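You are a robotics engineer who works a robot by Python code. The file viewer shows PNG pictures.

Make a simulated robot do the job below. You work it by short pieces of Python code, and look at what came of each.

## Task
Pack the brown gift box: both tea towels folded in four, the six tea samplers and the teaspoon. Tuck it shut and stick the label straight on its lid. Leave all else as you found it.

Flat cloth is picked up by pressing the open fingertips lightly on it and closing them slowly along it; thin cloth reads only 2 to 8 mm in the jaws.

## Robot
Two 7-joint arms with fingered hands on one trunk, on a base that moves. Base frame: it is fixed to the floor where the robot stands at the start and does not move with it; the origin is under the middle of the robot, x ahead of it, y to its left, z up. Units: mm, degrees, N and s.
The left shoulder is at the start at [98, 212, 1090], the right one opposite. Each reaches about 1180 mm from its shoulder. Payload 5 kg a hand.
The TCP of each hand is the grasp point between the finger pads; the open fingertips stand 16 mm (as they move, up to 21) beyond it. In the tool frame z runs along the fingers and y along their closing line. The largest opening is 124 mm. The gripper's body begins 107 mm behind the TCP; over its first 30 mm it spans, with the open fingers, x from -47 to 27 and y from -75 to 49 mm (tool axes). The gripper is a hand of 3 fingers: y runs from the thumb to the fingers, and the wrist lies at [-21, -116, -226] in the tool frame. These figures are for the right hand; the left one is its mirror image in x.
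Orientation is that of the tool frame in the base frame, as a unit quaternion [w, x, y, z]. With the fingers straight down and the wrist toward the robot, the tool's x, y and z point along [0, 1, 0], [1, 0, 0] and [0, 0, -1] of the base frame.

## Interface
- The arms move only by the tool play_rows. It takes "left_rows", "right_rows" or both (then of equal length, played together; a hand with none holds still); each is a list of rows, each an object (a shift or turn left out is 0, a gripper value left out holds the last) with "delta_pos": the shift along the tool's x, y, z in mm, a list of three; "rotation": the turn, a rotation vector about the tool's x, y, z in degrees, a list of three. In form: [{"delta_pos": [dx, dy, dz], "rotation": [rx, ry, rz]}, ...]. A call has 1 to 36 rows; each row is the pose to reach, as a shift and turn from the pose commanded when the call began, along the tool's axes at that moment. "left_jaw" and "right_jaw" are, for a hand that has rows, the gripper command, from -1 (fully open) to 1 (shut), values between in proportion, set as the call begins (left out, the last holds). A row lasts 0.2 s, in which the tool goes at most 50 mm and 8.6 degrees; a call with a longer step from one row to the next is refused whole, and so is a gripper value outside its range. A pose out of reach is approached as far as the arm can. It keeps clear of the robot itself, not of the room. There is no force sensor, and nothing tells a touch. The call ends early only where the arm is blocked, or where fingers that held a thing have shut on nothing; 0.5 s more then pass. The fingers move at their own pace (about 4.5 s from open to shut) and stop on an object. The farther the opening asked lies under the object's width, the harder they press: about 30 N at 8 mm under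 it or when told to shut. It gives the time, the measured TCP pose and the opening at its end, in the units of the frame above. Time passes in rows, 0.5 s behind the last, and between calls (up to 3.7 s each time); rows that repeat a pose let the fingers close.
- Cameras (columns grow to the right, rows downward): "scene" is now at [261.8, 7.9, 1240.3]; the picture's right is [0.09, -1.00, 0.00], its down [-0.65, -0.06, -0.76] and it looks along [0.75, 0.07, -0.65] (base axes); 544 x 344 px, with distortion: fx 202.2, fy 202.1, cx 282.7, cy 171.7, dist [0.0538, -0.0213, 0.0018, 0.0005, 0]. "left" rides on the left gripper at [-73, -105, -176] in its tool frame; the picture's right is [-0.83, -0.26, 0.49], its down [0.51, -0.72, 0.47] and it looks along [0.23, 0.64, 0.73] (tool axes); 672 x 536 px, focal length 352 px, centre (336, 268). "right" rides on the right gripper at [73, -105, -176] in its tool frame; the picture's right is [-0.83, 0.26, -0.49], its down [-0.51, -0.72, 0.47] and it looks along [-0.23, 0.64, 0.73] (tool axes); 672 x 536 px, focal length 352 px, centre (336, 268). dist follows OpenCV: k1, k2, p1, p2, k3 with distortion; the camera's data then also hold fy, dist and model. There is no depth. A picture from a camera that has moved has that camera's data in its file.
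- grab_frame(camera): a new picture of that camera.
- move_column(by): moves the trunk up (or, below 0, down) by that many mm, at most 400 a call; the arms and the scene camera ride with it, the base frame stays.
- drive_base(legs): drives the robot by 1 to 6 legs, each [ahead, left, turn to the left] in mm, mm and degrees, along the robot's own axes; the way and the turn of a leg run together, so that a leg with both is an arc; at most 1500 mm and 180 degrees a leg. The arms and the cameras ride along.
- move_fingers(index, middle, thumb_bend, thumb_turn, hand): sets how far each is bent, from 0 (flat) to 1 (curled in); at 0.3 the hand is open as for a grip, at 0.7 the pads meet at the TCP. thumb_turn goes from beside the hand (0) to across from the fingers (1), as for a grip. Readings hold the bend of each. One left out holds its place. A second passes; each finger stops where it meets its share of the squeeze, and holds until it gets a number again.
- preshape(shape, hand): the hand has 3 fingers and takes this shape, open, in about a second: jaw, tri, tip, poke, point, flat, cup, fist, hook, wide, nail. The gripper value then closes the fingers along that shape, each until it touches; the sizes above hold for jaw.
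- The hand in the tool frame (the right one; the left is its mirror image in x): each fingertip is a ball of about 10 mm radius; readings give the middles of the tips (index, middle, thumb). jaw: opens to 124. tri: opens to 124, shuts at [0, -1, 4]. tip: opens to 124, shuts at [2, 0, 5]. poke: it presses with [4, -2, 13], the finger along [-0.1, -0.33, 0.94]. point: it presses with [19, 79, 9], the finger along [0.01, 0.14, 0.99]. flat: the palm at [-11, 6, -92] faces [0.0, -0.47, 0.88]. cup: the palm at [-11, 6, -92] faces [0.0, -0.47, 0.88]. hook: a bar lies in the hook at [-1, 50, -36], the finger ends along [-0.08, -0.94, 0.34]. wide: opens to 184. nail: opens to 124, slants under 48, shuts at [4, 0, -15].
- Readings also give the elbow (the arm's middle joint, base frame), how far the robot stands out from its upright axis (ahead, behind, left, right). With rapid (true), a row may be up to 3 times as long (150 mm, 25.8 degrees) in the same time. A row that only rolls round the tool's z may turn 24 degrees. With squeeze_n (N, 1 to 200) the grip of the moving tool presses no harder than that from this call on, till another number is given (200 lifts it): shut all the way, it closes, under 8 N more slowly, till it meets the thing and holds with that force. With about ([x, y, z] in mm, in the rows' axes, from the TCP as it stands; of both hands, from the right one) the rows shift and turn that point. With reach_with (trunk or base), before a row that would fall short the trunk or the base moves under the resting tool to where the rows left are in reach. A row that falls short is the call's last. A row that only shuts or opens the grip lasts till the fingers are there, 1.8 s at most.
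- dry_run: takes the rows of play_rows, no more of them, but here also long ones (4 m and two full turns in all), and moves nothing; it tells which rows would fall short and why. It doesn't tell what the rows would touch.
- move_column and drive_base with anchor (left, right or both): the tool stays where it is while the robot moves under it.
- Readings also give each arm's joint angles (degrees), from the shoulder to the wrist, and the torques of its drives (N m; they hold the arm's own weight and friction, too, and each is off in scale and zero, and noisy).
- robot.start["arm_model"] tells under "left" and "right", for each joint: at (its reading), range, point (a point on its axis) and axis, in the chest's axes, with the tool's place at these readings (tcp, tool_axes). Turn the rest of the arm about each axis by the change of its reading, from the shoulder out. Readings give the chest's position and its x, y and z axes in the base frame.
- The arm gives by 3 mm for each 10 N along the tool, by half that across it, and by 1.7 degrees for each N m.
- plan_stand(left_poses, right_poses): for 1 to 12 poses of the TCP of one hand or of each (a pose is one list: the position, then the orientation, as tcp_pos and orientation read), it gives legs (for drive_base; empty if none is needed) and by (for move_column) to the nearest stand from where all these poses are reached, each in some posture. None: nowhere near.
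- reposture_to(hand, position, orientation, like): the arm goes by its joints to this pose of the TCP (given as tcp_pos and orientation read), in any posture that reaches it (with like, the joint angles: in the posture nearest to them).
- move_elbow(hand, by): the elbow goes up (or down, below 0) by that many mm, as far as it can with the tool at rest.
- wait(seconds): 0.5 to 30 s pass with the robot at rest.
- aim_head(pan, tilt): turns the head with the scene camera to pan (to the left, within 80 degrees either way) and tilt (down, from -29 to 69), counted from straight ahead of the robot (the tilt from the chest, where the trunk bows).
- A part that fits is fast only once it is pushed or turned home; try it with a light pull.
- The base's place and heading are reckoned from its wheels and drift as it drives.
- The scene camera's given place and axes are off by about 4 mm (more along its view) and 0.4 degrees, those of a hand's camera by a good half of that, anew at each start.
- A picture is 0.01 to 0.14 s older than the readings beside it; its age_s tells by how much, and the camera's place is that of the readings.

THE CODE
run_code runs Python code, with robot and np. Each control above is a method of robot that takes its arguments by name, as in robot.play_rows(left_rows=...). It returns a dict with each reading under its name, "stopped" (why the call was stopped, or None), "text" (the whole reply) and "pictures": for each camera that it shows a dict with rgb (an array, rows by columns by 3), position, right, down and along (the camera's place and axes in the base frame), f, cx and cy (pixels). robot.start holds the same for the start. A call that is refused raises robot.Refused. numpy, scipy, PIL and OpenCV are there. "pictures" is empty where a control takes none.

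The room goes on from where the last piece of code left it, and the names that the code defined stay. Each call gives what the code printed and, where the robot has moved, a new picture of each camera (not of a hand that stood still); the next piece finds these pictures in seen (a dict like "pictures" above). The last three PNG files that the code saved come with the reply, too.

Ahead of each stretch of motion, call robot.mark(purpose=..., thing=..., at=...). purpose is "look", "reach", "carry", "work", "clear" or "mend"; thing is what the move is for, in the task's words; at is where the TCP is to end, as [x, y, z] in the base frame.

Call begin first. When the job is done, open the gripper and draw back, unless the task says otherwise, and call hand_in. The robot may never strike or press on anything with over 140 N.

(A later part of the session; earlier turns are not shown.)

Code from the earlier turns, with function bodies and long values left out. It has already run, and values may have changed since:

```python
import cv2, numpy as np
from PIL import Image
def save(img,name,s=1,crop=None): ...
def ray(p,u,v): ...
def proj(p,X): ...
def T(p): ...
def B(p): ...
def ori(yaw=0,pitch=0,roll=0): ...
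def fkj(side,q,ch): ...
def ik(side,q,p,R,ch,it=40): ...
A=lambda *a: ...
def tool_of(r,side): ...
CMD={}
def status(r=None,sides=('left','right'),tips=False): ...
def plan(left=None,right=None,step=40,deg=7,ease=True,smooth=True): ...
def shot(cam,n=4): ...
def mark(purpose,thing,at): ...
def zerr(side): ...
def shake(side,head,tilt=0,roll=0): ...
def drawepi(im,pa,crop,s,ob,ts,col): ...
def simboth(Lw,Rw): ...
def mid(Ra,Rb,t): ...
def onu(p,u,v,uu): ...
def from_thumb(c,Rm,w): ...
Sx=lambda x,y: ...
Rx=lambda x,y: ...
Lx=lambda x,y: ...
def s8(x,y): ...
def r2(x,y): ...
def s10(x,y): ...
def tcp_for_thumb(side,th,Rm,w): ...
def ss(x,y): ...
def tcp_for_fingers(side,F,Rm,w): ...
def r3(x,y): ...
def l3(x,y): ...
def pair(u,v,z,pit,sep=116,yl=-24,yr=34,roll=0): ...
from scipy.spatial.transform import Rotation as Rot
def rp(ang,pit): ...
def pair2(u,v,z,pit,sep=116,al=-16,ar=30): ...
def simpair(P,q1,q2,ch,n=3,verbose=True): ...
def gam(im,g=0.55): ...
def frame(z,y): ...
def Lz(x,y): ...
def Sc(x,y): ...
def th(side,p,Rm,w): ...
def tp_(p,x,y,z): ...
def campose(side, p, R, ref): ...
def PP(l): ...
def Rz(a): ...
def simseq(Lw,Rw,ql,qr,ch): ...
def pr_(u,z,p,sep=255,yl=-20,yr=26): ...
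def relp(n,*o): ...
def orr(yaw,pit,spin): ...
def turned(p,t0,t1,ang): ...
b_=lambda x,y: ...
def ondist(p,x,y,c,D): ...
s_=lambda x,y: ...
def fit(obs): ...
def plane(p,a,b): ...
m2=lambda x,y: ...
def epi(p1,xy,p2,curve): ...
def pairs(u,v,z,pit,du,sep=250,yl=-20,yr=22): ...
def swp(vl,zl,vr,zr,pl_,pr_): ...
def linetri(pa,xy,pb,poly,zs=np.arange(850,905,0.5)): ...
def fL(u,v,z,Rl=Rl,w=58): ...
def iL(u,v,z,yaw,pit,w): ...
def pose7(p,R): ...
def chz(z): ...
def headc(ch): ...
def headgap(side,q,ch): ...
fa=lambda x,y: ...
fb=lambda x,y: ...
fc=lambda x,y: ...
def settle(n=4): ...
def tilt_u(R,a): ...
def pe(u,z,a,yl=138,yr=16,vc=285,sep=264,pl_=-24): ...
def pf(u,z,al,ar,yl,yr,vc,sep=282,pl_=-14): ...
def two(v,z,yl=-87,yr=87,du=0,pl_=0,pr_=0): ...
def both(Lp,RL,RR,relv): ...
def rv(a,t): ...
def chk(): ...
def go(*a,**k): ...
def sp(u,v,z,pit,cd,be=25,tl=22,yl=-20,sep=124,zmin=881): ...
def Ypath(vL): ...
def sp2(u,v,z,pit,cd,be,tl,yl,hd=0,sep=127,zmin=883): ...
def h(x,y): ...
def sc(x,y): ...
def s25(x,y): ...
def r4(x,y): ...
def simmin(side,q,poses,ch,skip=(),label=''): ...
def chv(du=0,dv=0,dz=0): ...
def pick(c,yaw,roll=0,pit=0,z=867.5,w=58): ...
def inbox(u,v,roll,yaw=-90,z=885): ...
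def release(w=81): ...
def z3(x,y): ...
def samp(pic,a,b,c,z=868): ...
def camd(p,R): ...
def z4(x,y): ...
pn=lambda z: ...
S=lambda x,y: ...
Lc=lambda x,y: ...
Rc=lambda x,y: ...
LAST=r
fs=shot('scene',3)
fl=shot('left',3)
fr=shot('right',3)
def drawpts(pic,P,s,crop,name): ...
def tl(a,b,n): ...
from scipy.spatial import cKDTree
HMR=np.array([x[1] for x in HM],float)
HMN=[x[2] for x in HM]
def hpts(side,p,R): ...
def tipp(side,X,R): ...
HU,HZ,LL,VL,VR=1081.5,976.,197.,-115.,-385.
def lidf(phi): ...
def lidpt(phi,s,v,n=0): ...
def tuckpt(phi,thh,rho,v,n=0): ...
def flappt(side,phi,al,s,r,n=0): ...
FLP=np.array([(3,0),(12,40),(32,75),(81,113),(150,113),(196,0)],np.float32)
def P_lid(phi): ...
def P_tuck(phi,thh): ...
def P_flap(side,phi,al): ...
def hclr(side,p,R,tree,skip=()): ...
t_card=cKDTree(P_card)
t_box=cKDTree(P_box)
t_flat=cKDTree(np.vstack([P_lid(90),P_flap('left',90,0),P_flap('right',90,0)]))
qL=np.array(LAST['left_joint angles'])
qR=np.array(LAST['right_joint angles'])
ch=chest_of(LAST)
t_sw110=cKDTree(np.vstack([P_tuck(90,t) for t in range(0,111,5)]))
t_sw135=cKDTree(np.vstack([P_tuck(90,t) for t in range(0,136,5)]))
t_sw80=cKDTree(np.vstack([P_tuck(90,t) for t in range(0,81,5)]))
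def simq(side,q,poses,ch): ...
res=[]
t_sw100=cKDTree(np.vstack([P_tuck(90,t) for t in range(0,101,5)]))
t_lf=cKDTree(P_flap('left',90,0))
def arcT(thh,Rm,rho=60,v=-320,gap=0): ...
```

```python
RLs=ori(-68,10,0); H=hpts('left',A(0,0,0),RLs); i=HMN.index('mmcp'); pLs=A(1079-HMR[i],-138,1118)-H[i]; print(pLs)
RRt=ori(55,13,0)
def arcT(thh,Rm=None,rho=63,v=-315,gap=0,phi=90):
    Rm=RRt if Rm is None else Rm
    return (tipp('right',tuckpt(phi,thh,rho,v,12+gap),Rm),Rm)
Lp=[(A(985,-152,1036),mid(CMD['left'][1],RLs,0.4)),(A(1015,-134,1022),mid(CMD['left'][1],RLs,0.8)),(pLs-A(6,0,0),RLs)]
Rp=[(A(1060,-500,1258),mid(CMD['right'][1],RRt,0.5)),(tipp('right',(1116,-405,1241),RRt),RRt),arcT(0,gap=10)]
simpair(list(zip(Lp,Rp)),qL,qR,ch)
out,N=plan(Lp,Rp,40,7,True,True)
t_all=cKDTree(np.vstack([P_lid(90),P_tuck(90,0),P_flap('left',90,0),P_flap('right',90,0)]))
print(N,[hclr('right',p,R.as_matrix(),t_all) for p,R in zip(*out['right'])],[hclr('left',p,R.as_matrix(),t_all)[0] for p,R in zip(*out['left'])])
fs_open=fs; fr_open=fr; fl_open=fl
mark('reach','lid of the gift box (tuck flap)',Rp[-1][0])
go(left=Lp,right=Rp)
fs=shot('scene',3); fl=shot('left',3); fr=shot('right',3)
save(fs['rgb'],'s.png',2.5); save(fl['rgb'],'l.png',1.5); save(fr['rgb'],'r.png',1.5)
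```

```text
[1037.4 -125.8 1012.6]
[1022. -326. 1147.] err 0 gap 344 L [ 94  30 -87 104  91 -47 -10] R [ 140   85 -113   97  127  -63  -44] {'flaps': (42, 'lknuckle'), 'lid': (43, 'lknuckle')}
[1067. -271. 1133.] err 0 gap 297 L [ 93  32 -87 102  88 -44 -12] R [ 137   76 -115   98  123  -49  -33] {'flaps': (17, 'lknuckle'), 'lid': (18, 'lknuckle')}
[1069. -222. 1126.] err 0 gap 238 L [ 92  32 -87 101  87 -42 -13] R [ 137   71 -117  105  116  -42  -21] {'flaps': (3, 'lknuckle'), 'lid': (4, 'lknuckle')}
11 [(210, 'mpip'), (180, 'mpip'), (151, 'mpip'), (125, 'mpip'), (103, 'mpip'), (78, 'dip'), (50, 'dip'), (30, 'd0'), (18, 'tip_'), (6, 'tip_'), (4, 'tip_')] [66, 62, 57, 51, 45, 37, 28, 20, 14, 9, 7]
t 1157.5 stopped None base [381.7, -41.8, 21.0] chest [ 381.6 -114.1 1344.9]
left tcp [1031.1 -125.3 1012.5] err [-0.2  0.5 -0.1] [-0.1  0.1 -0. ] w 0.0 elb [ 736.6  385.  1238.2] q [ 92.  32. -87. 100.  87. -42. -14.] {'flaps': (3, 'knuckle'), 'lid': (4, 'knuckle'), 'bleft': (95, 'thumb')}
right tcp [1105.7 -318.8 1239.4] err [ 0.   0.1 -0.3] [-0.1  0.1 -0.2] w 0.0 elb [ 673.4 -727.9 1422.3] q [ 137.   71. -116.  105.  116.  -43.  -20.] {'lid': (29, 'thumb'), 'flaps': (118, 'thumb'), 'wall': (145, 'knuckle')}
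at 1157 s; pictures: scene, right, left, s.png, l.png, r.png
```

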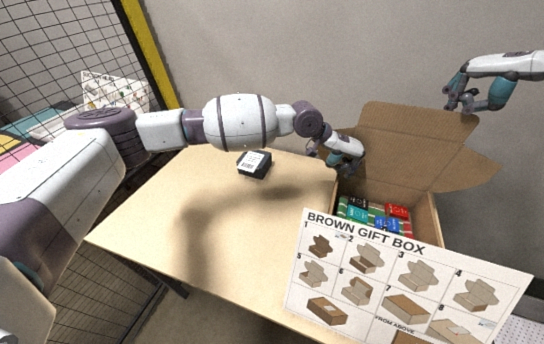

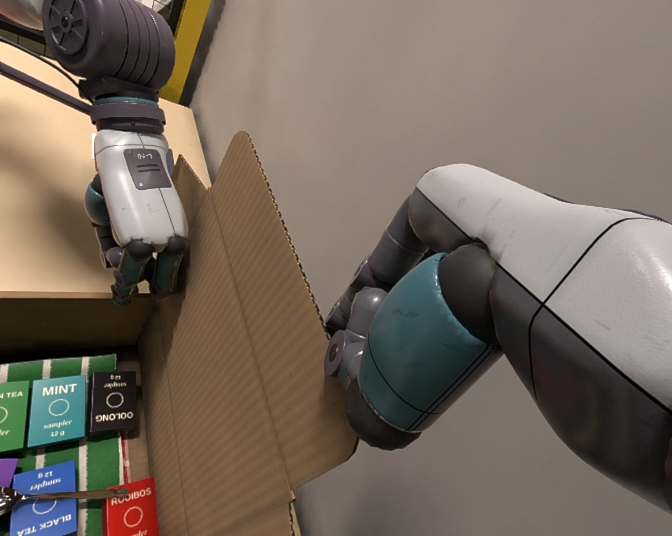

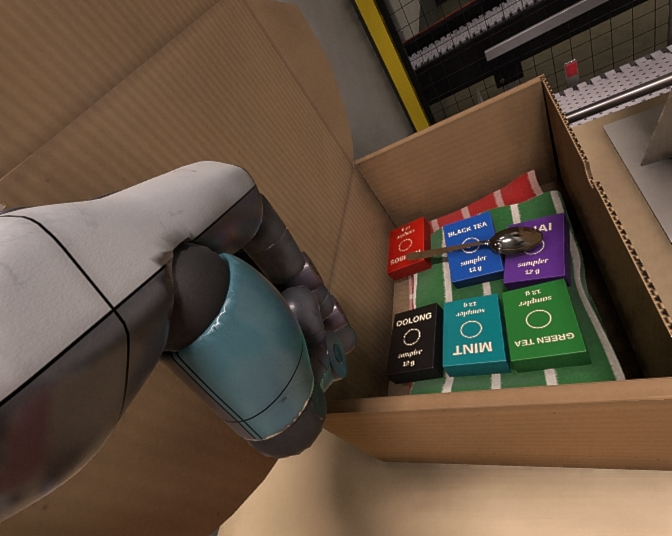

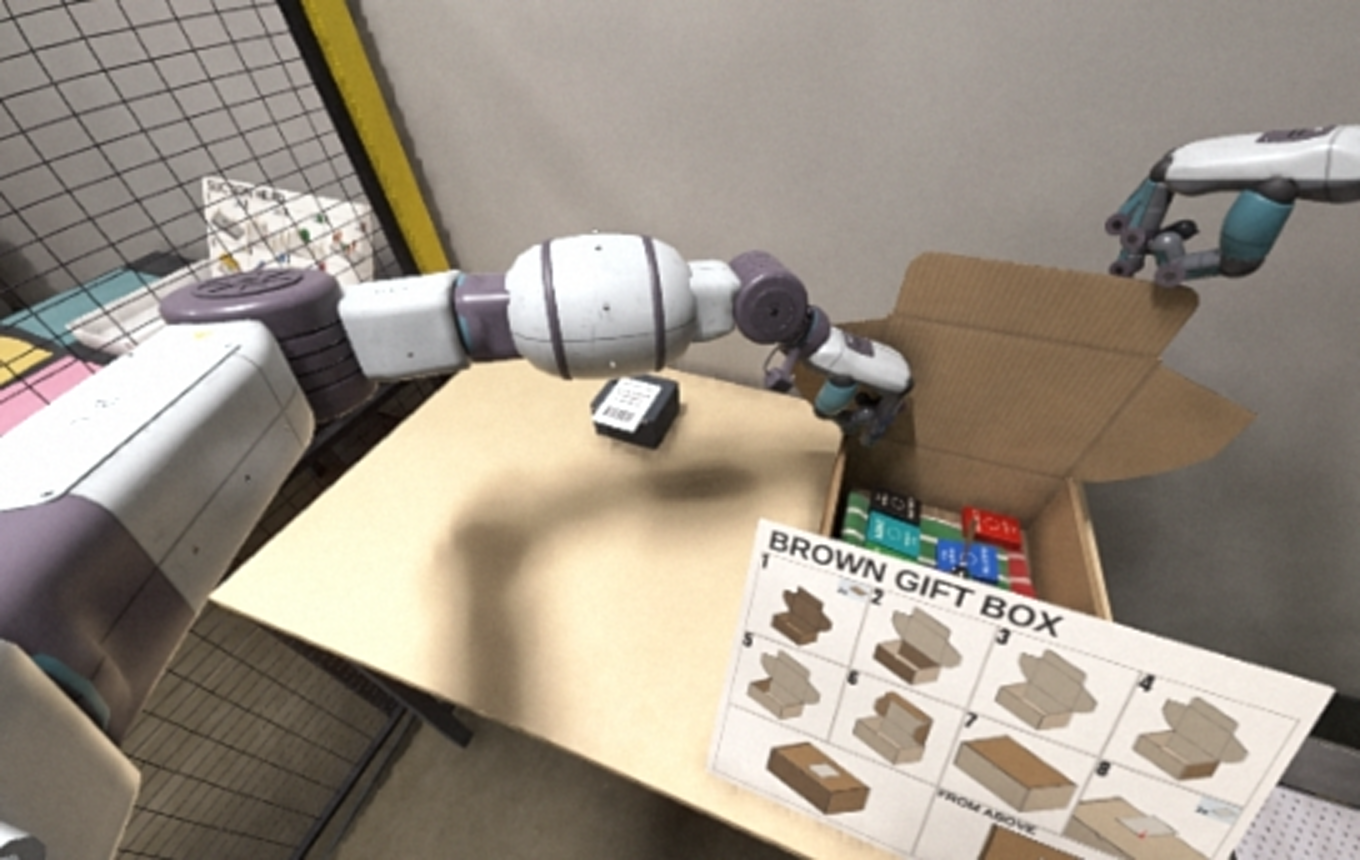

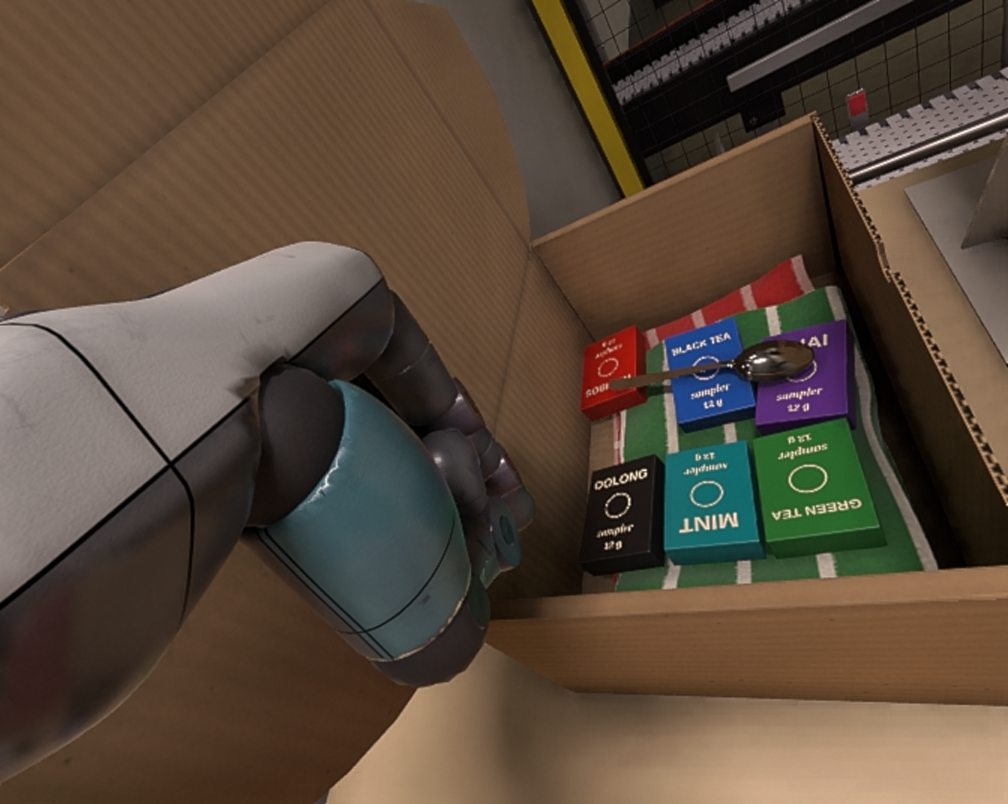

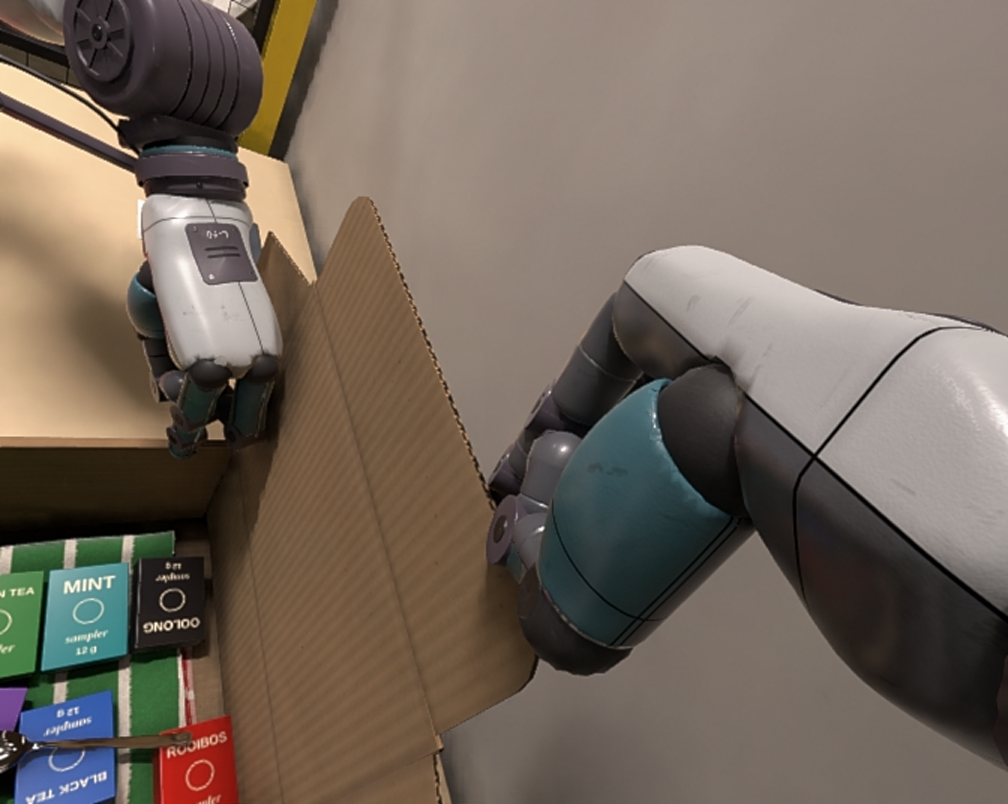

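```python
def overlay(pic,phi,thh,aL,aR,name,s=1.5,crop=None,d=A(0,0,0)):
    img=pic['rgb']; x0=y0=0
    if crop: x0,y0,x1,y1=crop; img=img[y0:y1,x0:x1]
    im=cv2.resize(img,None,fx=s,fy=s,interpolation=cv2.INTER_CUBIC)
    polys=[[lidpt(phi,0,VL),lidpt(phi,LL,VL),lidpt(phi,LL,VR),lidpt(phi,0,VR)],
           [tuckpt(phi,thh,0,VL-3),tuckpt(phi,thh,81,VL-3),tuckpt(phi,thh,81,VR+4),tuckpt(phi,thh,0,VR+4)],
           [flappt('left',phi,aL,*x) for x in FLP],[flappt('right',phi,aR,*x) for x in FLP],
           [A(1081,-100,974),A(875,-100,974),A(875,-397,974),A(1081,-397,974)]]
    for P in polys:
        for a,b in zip(P,P[1:]+P[:1]):
            X=np.array([B(a+(b-a)*t+d) for t in np.linspace(0,1,9)])
            ok=(X-np.array(pic['position']))@np.array(pic['along'])>30
            for q,o in zip(proj(pic,X),ok):
                if o and abs(q).max()<3000: cv2.circle(im,(int((q[0]+.5-x0)*s),int((q[1]+.5-y0)*s)),1,(0,255,255),-1)
    Image.fromarray(im).save(name)
Rp=[arcT(t) for t in (0,12,24,36,48,60,72)]
Lp=[(pLs,RLs)]*len(Rp)
mark('work','tuck flap of the gift box',Rp[-1][0])
go(left=Lp,right=Rp,step=12)
fs=shot('scene',3); fl=shot('left',3); fr=shot('right',3)
overlay(fs,90,72,0,0,'s.png',5,(290,70,544,270)); overlay(fl,90,72,0,0,'l.png'); overlay(fr,90,72,0,0,'r.png')
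```

```text
t 1160.5 stopped None base [381.7, -41.9, 21.1] chest [ 382.  -114.4 1344.9]
left tcp [1036.3 -125.6 1013.1] err [-1.1  0.2  0.5] [-0.1 -0.1 -0. ] w 0.0 elb [ 738.3  382.5 1237.2] q [ 91.  32. -86. 100.  88. -42. -14.] {'flaps': (-2, 'knuckle'), 'lid': (-1, 'knuckle'), 'bleft': (94, 'thumb')}
right tcp [1026.7 -317.9 1208.3] err [-0.8  0.9  0.7] [ 0.1  0.2 -0. ] w 0.0 elb [ 620.9 -760.2 1389.9] q [ 138.   79. -118.  118.  107.  -42.  -13.] {'lid': (23, 'knuckle'), 'flaps': (101, 'knuckle'), 'wall': (223, 'knuckle')}
at 1161 s; pictures: scene, right, left, s.png, l.png, r.png
```

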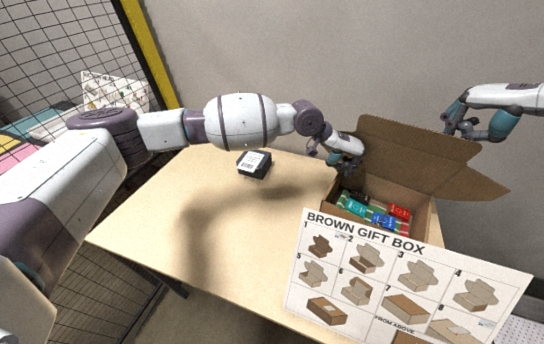

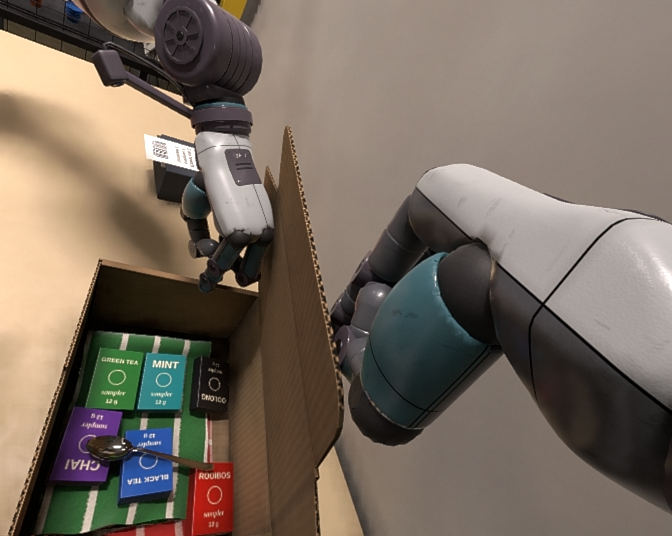

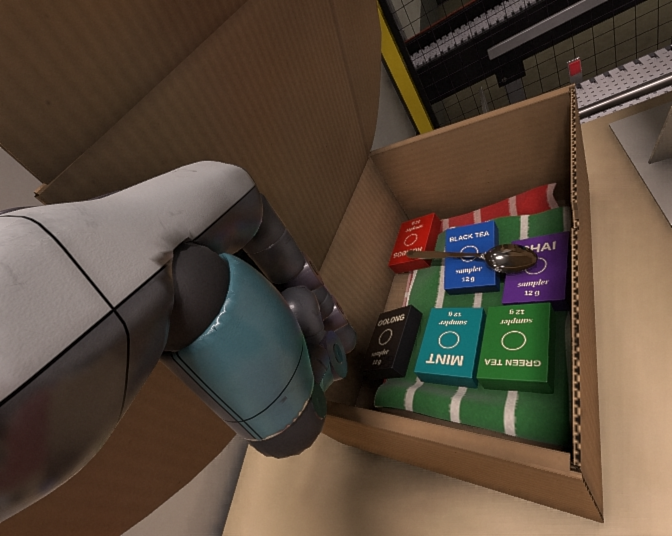

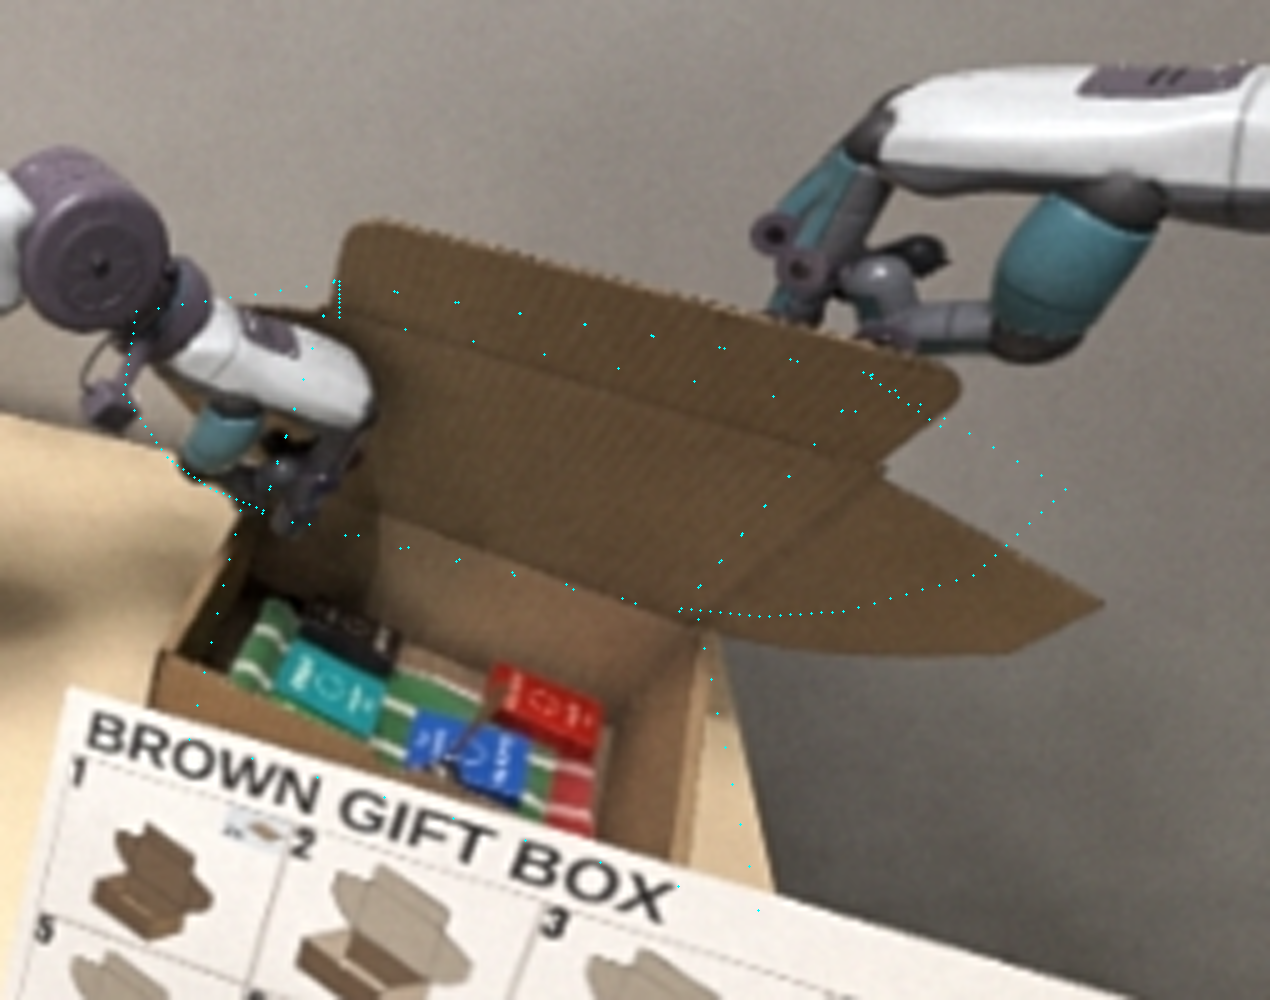

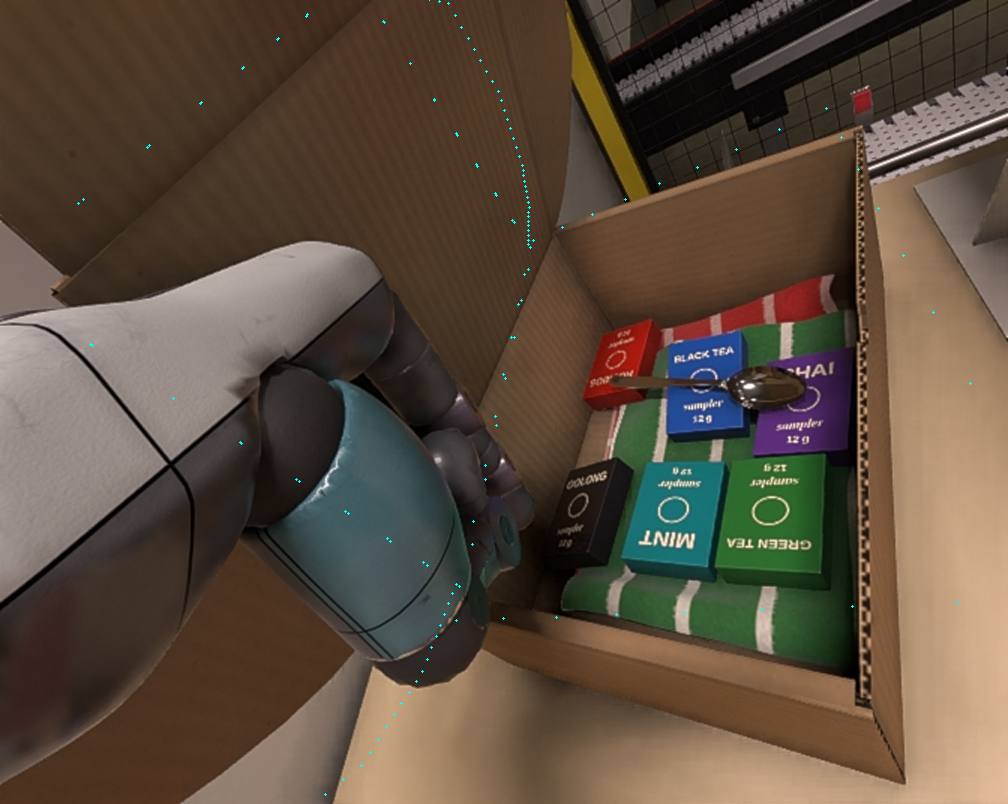

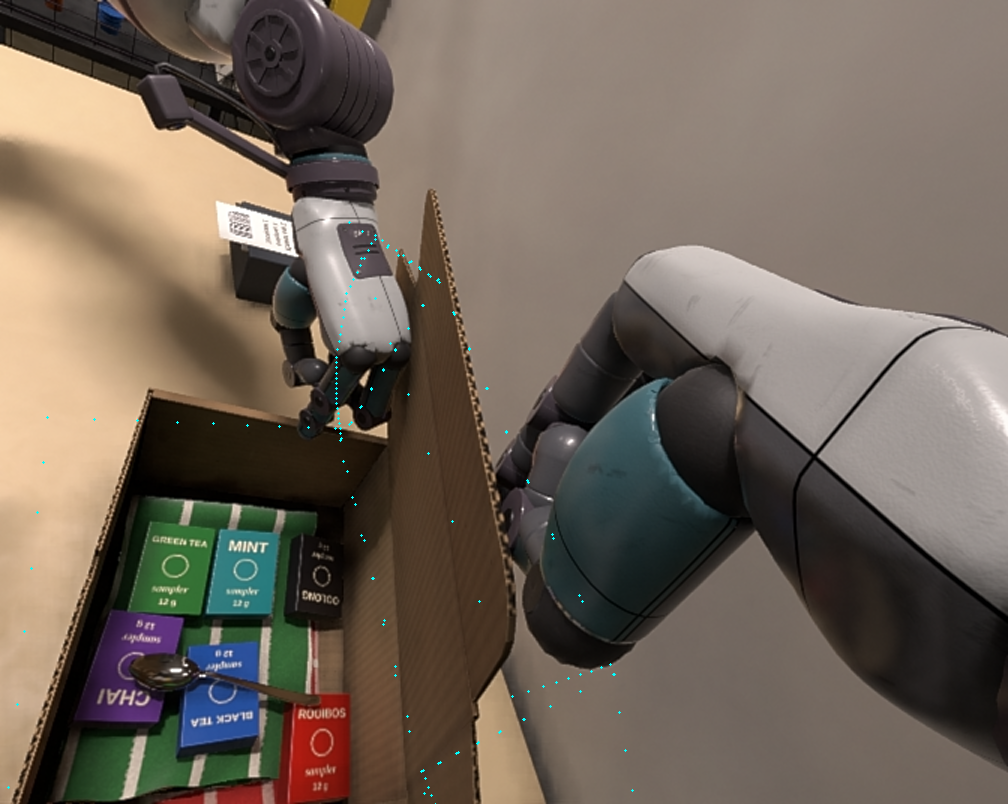

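```python
from scipy.optimize import least_squares
BC=A(978,-248.5,0)
BOX=dict(du=0.,dv=0.,yaw=0.,phi=90.,th=0.,aL=0.,aR=0.)
def bx(X,b=None):
    b=b or BOX; Rz=Rot.from_euler('z',b['yaw'],degrees=True).as_matrix()
    return (np.array(X,float)-BC)@Rz.T+BC+A(b['du'],b['dv'],0)
def bR(Rm,b=None):
    b=b or BOX; return Rot.from_euler('z',b['yaw'],degrees=True).as_matrix()@Rm
def feat(n,b):
    ph,t=b['phi'],b['th']
    X={'FLt':A(875,-100,974),'FRt':A(875,-397,974),'FLb':A(875,-100,850),'FRb':A(875,-397,850),'BLb':A(1083,-100,850),'BRb':A(1083,-397,850),
       'HL':A(1080,-109,974),'HR':A(1080,-386,974),'CL':lidpt(ph,LL,VL),'CR':lidpt(ph,LL,VR),
       'TL':tuckpt(ph,t,81,VL-3),'TR':tuckpt(ph,t,81,VR+4),
       'L1':flappt('left',ph,b['aL'],150,114),'L2':flappt('left',ph,b['aL'],81,114),'R1':flappt('right',ph,b['aR'],150,114),'R2':flappt('right',ph,b['aR'],81,114)}[n]
    return bx(X,b)
def fitbox(obs,free,b0=None,lines=()):
    b=dict(b0 or BOX)
    def f(x):
        b.update(dict(zip(free,x))); r=[]
        for pic,n,px,py in obs:
            o,d=ray(pic,px,py); o=T(o); d=T(d); d=d/np.linalg.norm(d); X=feat(n,b)-o; r+=list(X-d*(X@d))
        for pic,n1,n2,px,py in lines:
            o,d=ray(pic,px,py); o=T(o); d=T(d); X1=feat(n1,b); nn=np.cross(d,feat(n2,b)-X1); r.append((X1-o)@nn/np.linalg.norm(nn))
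        return np.array(r)
    s=least_squares(f,[b[k] for k in free],loss='soft_l1',f_scale=3); r=f(s.x)
    print({k:round(float(v),1) for k,v in b.items()}); print([(o[0]['cam'][0]+o[1],round(float(np.linalg.norm(r[3*i:3*i+3])),1)) for i,o in enumerate(obs)],np.round(r[3*len(obs):],1))
    return b
def overlay(pic,name,s=1.5,crop=None,b=None,g=None):
    b=b or BOX; phi,thh,aL,aR=b['phi'],b['th'],b['aL'],b['aR']
    img=pic['rgb']; x0=y0=0
    if g: img=(255*(img/255.)**g).astype(np.uint8)
    if crop: x0,y0,x1,y1=crop; img=img[y0:y1,x0:x1]
    im=cv2.resize(img,None,fx=s,fy=s,interpolation=cv2.INTER_CUBIC)
    polys=[[lidpt(phi,0,VL),lidpt(phi,LL,VL),lidpt(phi,LL,VR),lidpt(phi,0,VR)],
           [tuckpt(phi,thh,0,VL-3),tuckpt(phi,thh,81,VL-3),tuckpt(phi,thh,81,VR+4),tuckpt(phi,thh,0,VR+4)],
           [flappt('left',phi,aL,*x) for x in FLP],[flappt('right',phi,aR,*x) for x in FLP],
           [A(1081,-100,974),A(875,-100,974),A(875,-397,974),A(1081,-397,974)]]
    for P in polys:
        for a,c in zip(P,P[1:]+P[:1]):
            X=np.array([B(bx(a+(c-a)*t,b)) for t in np.linspace(0,1,13)])
            ok=(X-np.array(pic['position']))@np.array(pic['along'])>30
            for q,o in zip(proj(pic,X),ok):
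                if o and abs(q).max()<3000: cv2.circle(im,(int((q[0]+.5-x0)*s),int((q[1]+.5-y0)*s)),1,(0,255,255),-1)
    Image.fromarray(im).save(name)
def s5(x,y): return (x/5+290-.5,y/5+70-.5)
obs=[(fl,'FLt',*h(870,706)),(fl,'FLb',*h(905,783)),(fl,'FRt',*h(862,128)),(fl,'HR',*h(558,230)),(fl,'CL',*h(60,292)),
     (fr,'FLt',*h(150,390)),(fr,'HL',*h(388,445)),(fr,'CL',*h(416,283)),(fr,'CR',*h(474,712)),(fr,'L1',*h(401,251)),
     (fs,'FLt',*s5(162,650)),(fs,'CR',*s5(885,467)),(fs,'R1',*s5(1103,603)),(fs,'R2',*s5(1010,652))]
BOX=fitbox(obs,['du','dv','yaw','phi','th','aR'],lines=[(fs,'TL','TR',*s5(500,248)),(fs,'TL','TR',*s5(700,302)),(fr,'TL','TR',*h(450,290)),(fr,'TL','TR',*h(490,470))])
print([ (n,np.round(feat(n,BOX))) for n in ('FLb','FRb','BLb','BRb')])
overlay(fs,'s.png',5,(290,70,544,270)); overlay(fl,'l.png'); overlay(fr,'r.png')
status(LAST,tips=True)
```

```text
{'du': 20.0, 'dv': 11.7, 'yaw': -12.5, 'phi': 72.3, 'th': 3.5, 'aL': 0.0, 'aR': -2.5}
[('lFLt', 3.2), ('lFLb', 2.4), ('lFRt', 0.6), ('lHR', 9.5), ('lCL', 2.1), ('rFLt', 5.4), ('rHL', 3.9), ('rCL', 2.6), ('rCR', 0.8), ('rL1', 1.7), ('sFLt', 4.6), ('sCR', 2.5), ('sR1', 2.1), ('sR2', 1.4)] [ 0.4 -0.4 -0.8  0.8]
[('FLb', array([930., -70., 850.])), ('FRb', array([ 865., -359.,  850.])), ('BLb', array([1133., -115.,  850.])), ('BRb', array([1068., -405.,  850.]))]
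t 1160.5 stopped None base [381.7, -41.9, 21.1] chest [ 382.  -114.4 1344.9]
left tcp [1036.3 -125.6 1013.1] err [-1.1  0.2  0.5] [-0.1 -0.1 -0. ] w 0.0 elb [ 738.3  382.5 1237.2] q [ 91.  32. -86. 100.  88. -42. -14.] {'flaps': (-2, 'knuckle'), 'lid': (-1, 'knuckle'), 'bleft': (94, 'thumb')}
   tips [[-4.7, 1.2, 4.4], [13.7, -3.9, -56.3], [-7.9, -4.1, -49.6]] bend [0.71, 0.93, 1.0, 1.0] tau [38.18, 1.5, 18.49, 3.21, 0.03, 1.03, -0.01]
right tcp [1026.7 -317.9 1208.3] err [-0.8  0.9  0.7] [ 0.1  0.2 -0. ] w 0.0 elb [ 620.9 -760.2 1389.9] q [ 138.   79. -118.  118.  107.  -42.  -13.] {'lid': (23, 'knuckle'), 'flaps': (101, 'knuckle'), 'wall': (223, 'knuckle')}
   tips [[4.4, 1.9, 4.0], [-13.1, -4.5, -56.7], [7.8, -3.0, -50.0]] bend [0.71, 0.93, 1.0, 1.0] tau [21.41, -15.03, 18.66, -2.32, 0.79, 0.91, 0.15]
at 1161 s; pictures: s.png, l.png, r.png
```

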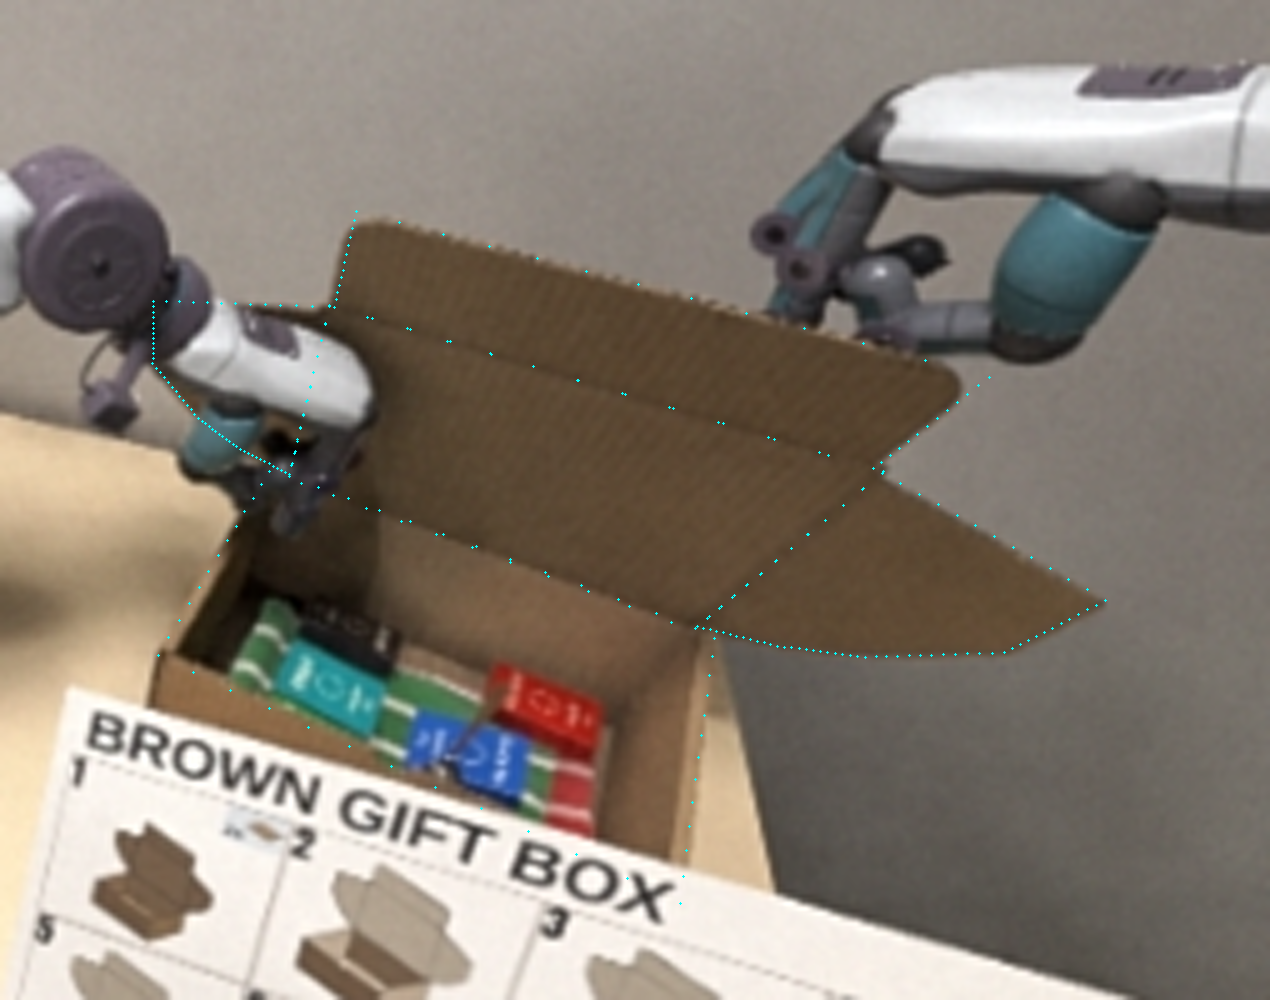

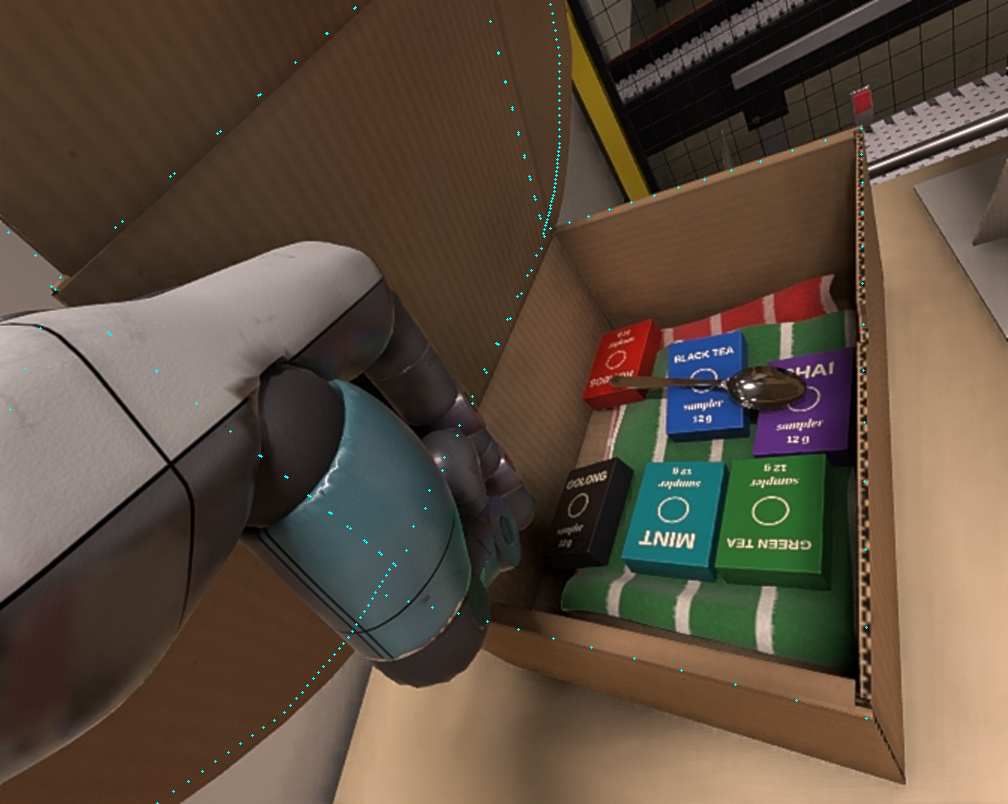

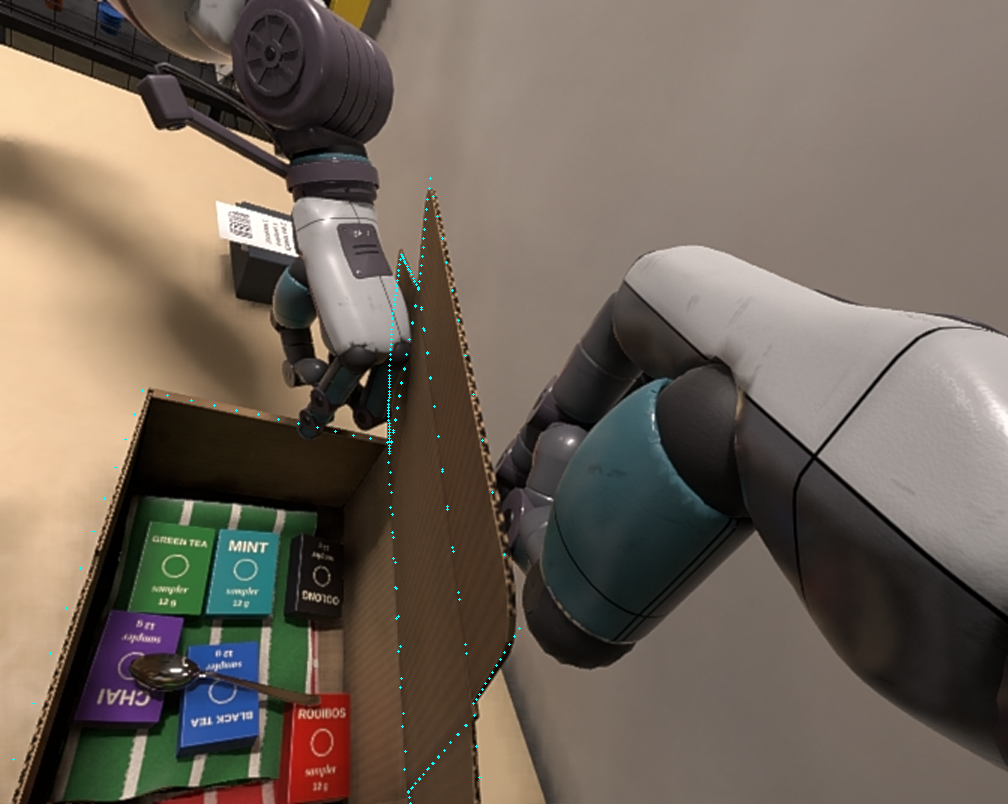

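```python
def ibx(X,b=None):
    b=b or BOX; Rz=Rot.from_euler('z',b['yaw'],degrees=True).as_matrix()
    return (np.array(X,float)-BC-A(b['du'],b['dv'],0))@Rz+BC
def lidco(X,b=None):
    b=b or BOX; Y=ibx(X,b)-A(HU,0,HZ); e,nn=lidf(b['phi']); return A(Y@e,Y[1],Y@nn)
for s in ('left','right'):
    H=hpts(s,*tool_of(LAST,s)); print(s,[(HMN[i],np.round(lidco(H[i])).tolist(),round(abs(lidco(H[i])[2])-HMR[i])) for i in (0,2,7,9,14,18,19,20)])
def tipB(side,X,Rm): return (tipp(side,bx(X),Rm),Rm)
Rp=[tipB('right',tuckpt(79,0,55,-318,14),RRt),tipB('right',tuckpt(84,0,60,-300,16),RRt)]
print(CMD['right'][0],[p for p,_ in Rp])
mark('mend','tuck flap of the gift box',Rp[-1][0])
go(right=Rp,step=20)
fs=shot('scene',3); fl=shot('left',3); fr=shot('right',3)
overlay(fs,'s.png',5,(290,70,544,270)); overlay(fl,'l.png'); overlay(fr,'r.png')
```

```text
left [('tip', [60.0, -135.0, -78.0], 68), ('dip', [85.0, -142.0, -69.0], 58), ('mmcp', [154.0, -137.0, -14.0], 1), ('mpip', [99.0, -151.0, -29.0], 17), ('tip_', [102.0, -107.0, -85.0], 73), ('palm', [176.0, -124.0, -38.0], 10), ('palm', [196.0, -91.0, -52.0], 22), ('palm', [220.0, -57.0, -64.0], 29)]
right [('tip', [236.0, -318.0, 12.0], 2), ('dip', [262.0, -312.0, 19.0], 8), ('mmcp', [332.0, -315.0, 74.0], 61), ('mpip', [279.0, -298.0, 57.0], 45), ('tip_', [275.0, -351.0, 10.0], -2), ('palm', [351.0, -334.0, 52.0], 24), ('palm', [368.0, -372.0, 45.0], 15), ('palm', [387.0, -410.0, 39.0], 4)]
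[1027.5 -318.8 1207.6] [array([1052.6, -323.5, 1229.7]), array([1079.4, -311. , 1236.9])]
t 1162.7 stopped None base [381.6, -41.8, 21.1] chest [ 381.8 -114.3 1344.9]
right tcp [1079.8 -311.2 1236.4] err [ 0.5 -0.2 -0.5] [ 0.1  0.1 -0.1] w 0.0 elb [ 660.6 -736.4 1417. ] q [ 138.   73. -117.  109.  113.  -42.  -17.] {'lid': (33, 'knuckle'), 'flaps': (119, 'thumb'), 'wall': (171, 'knuckle')}
at 1163 s; pictures: scene, right, s.png, l.png, r.png
```

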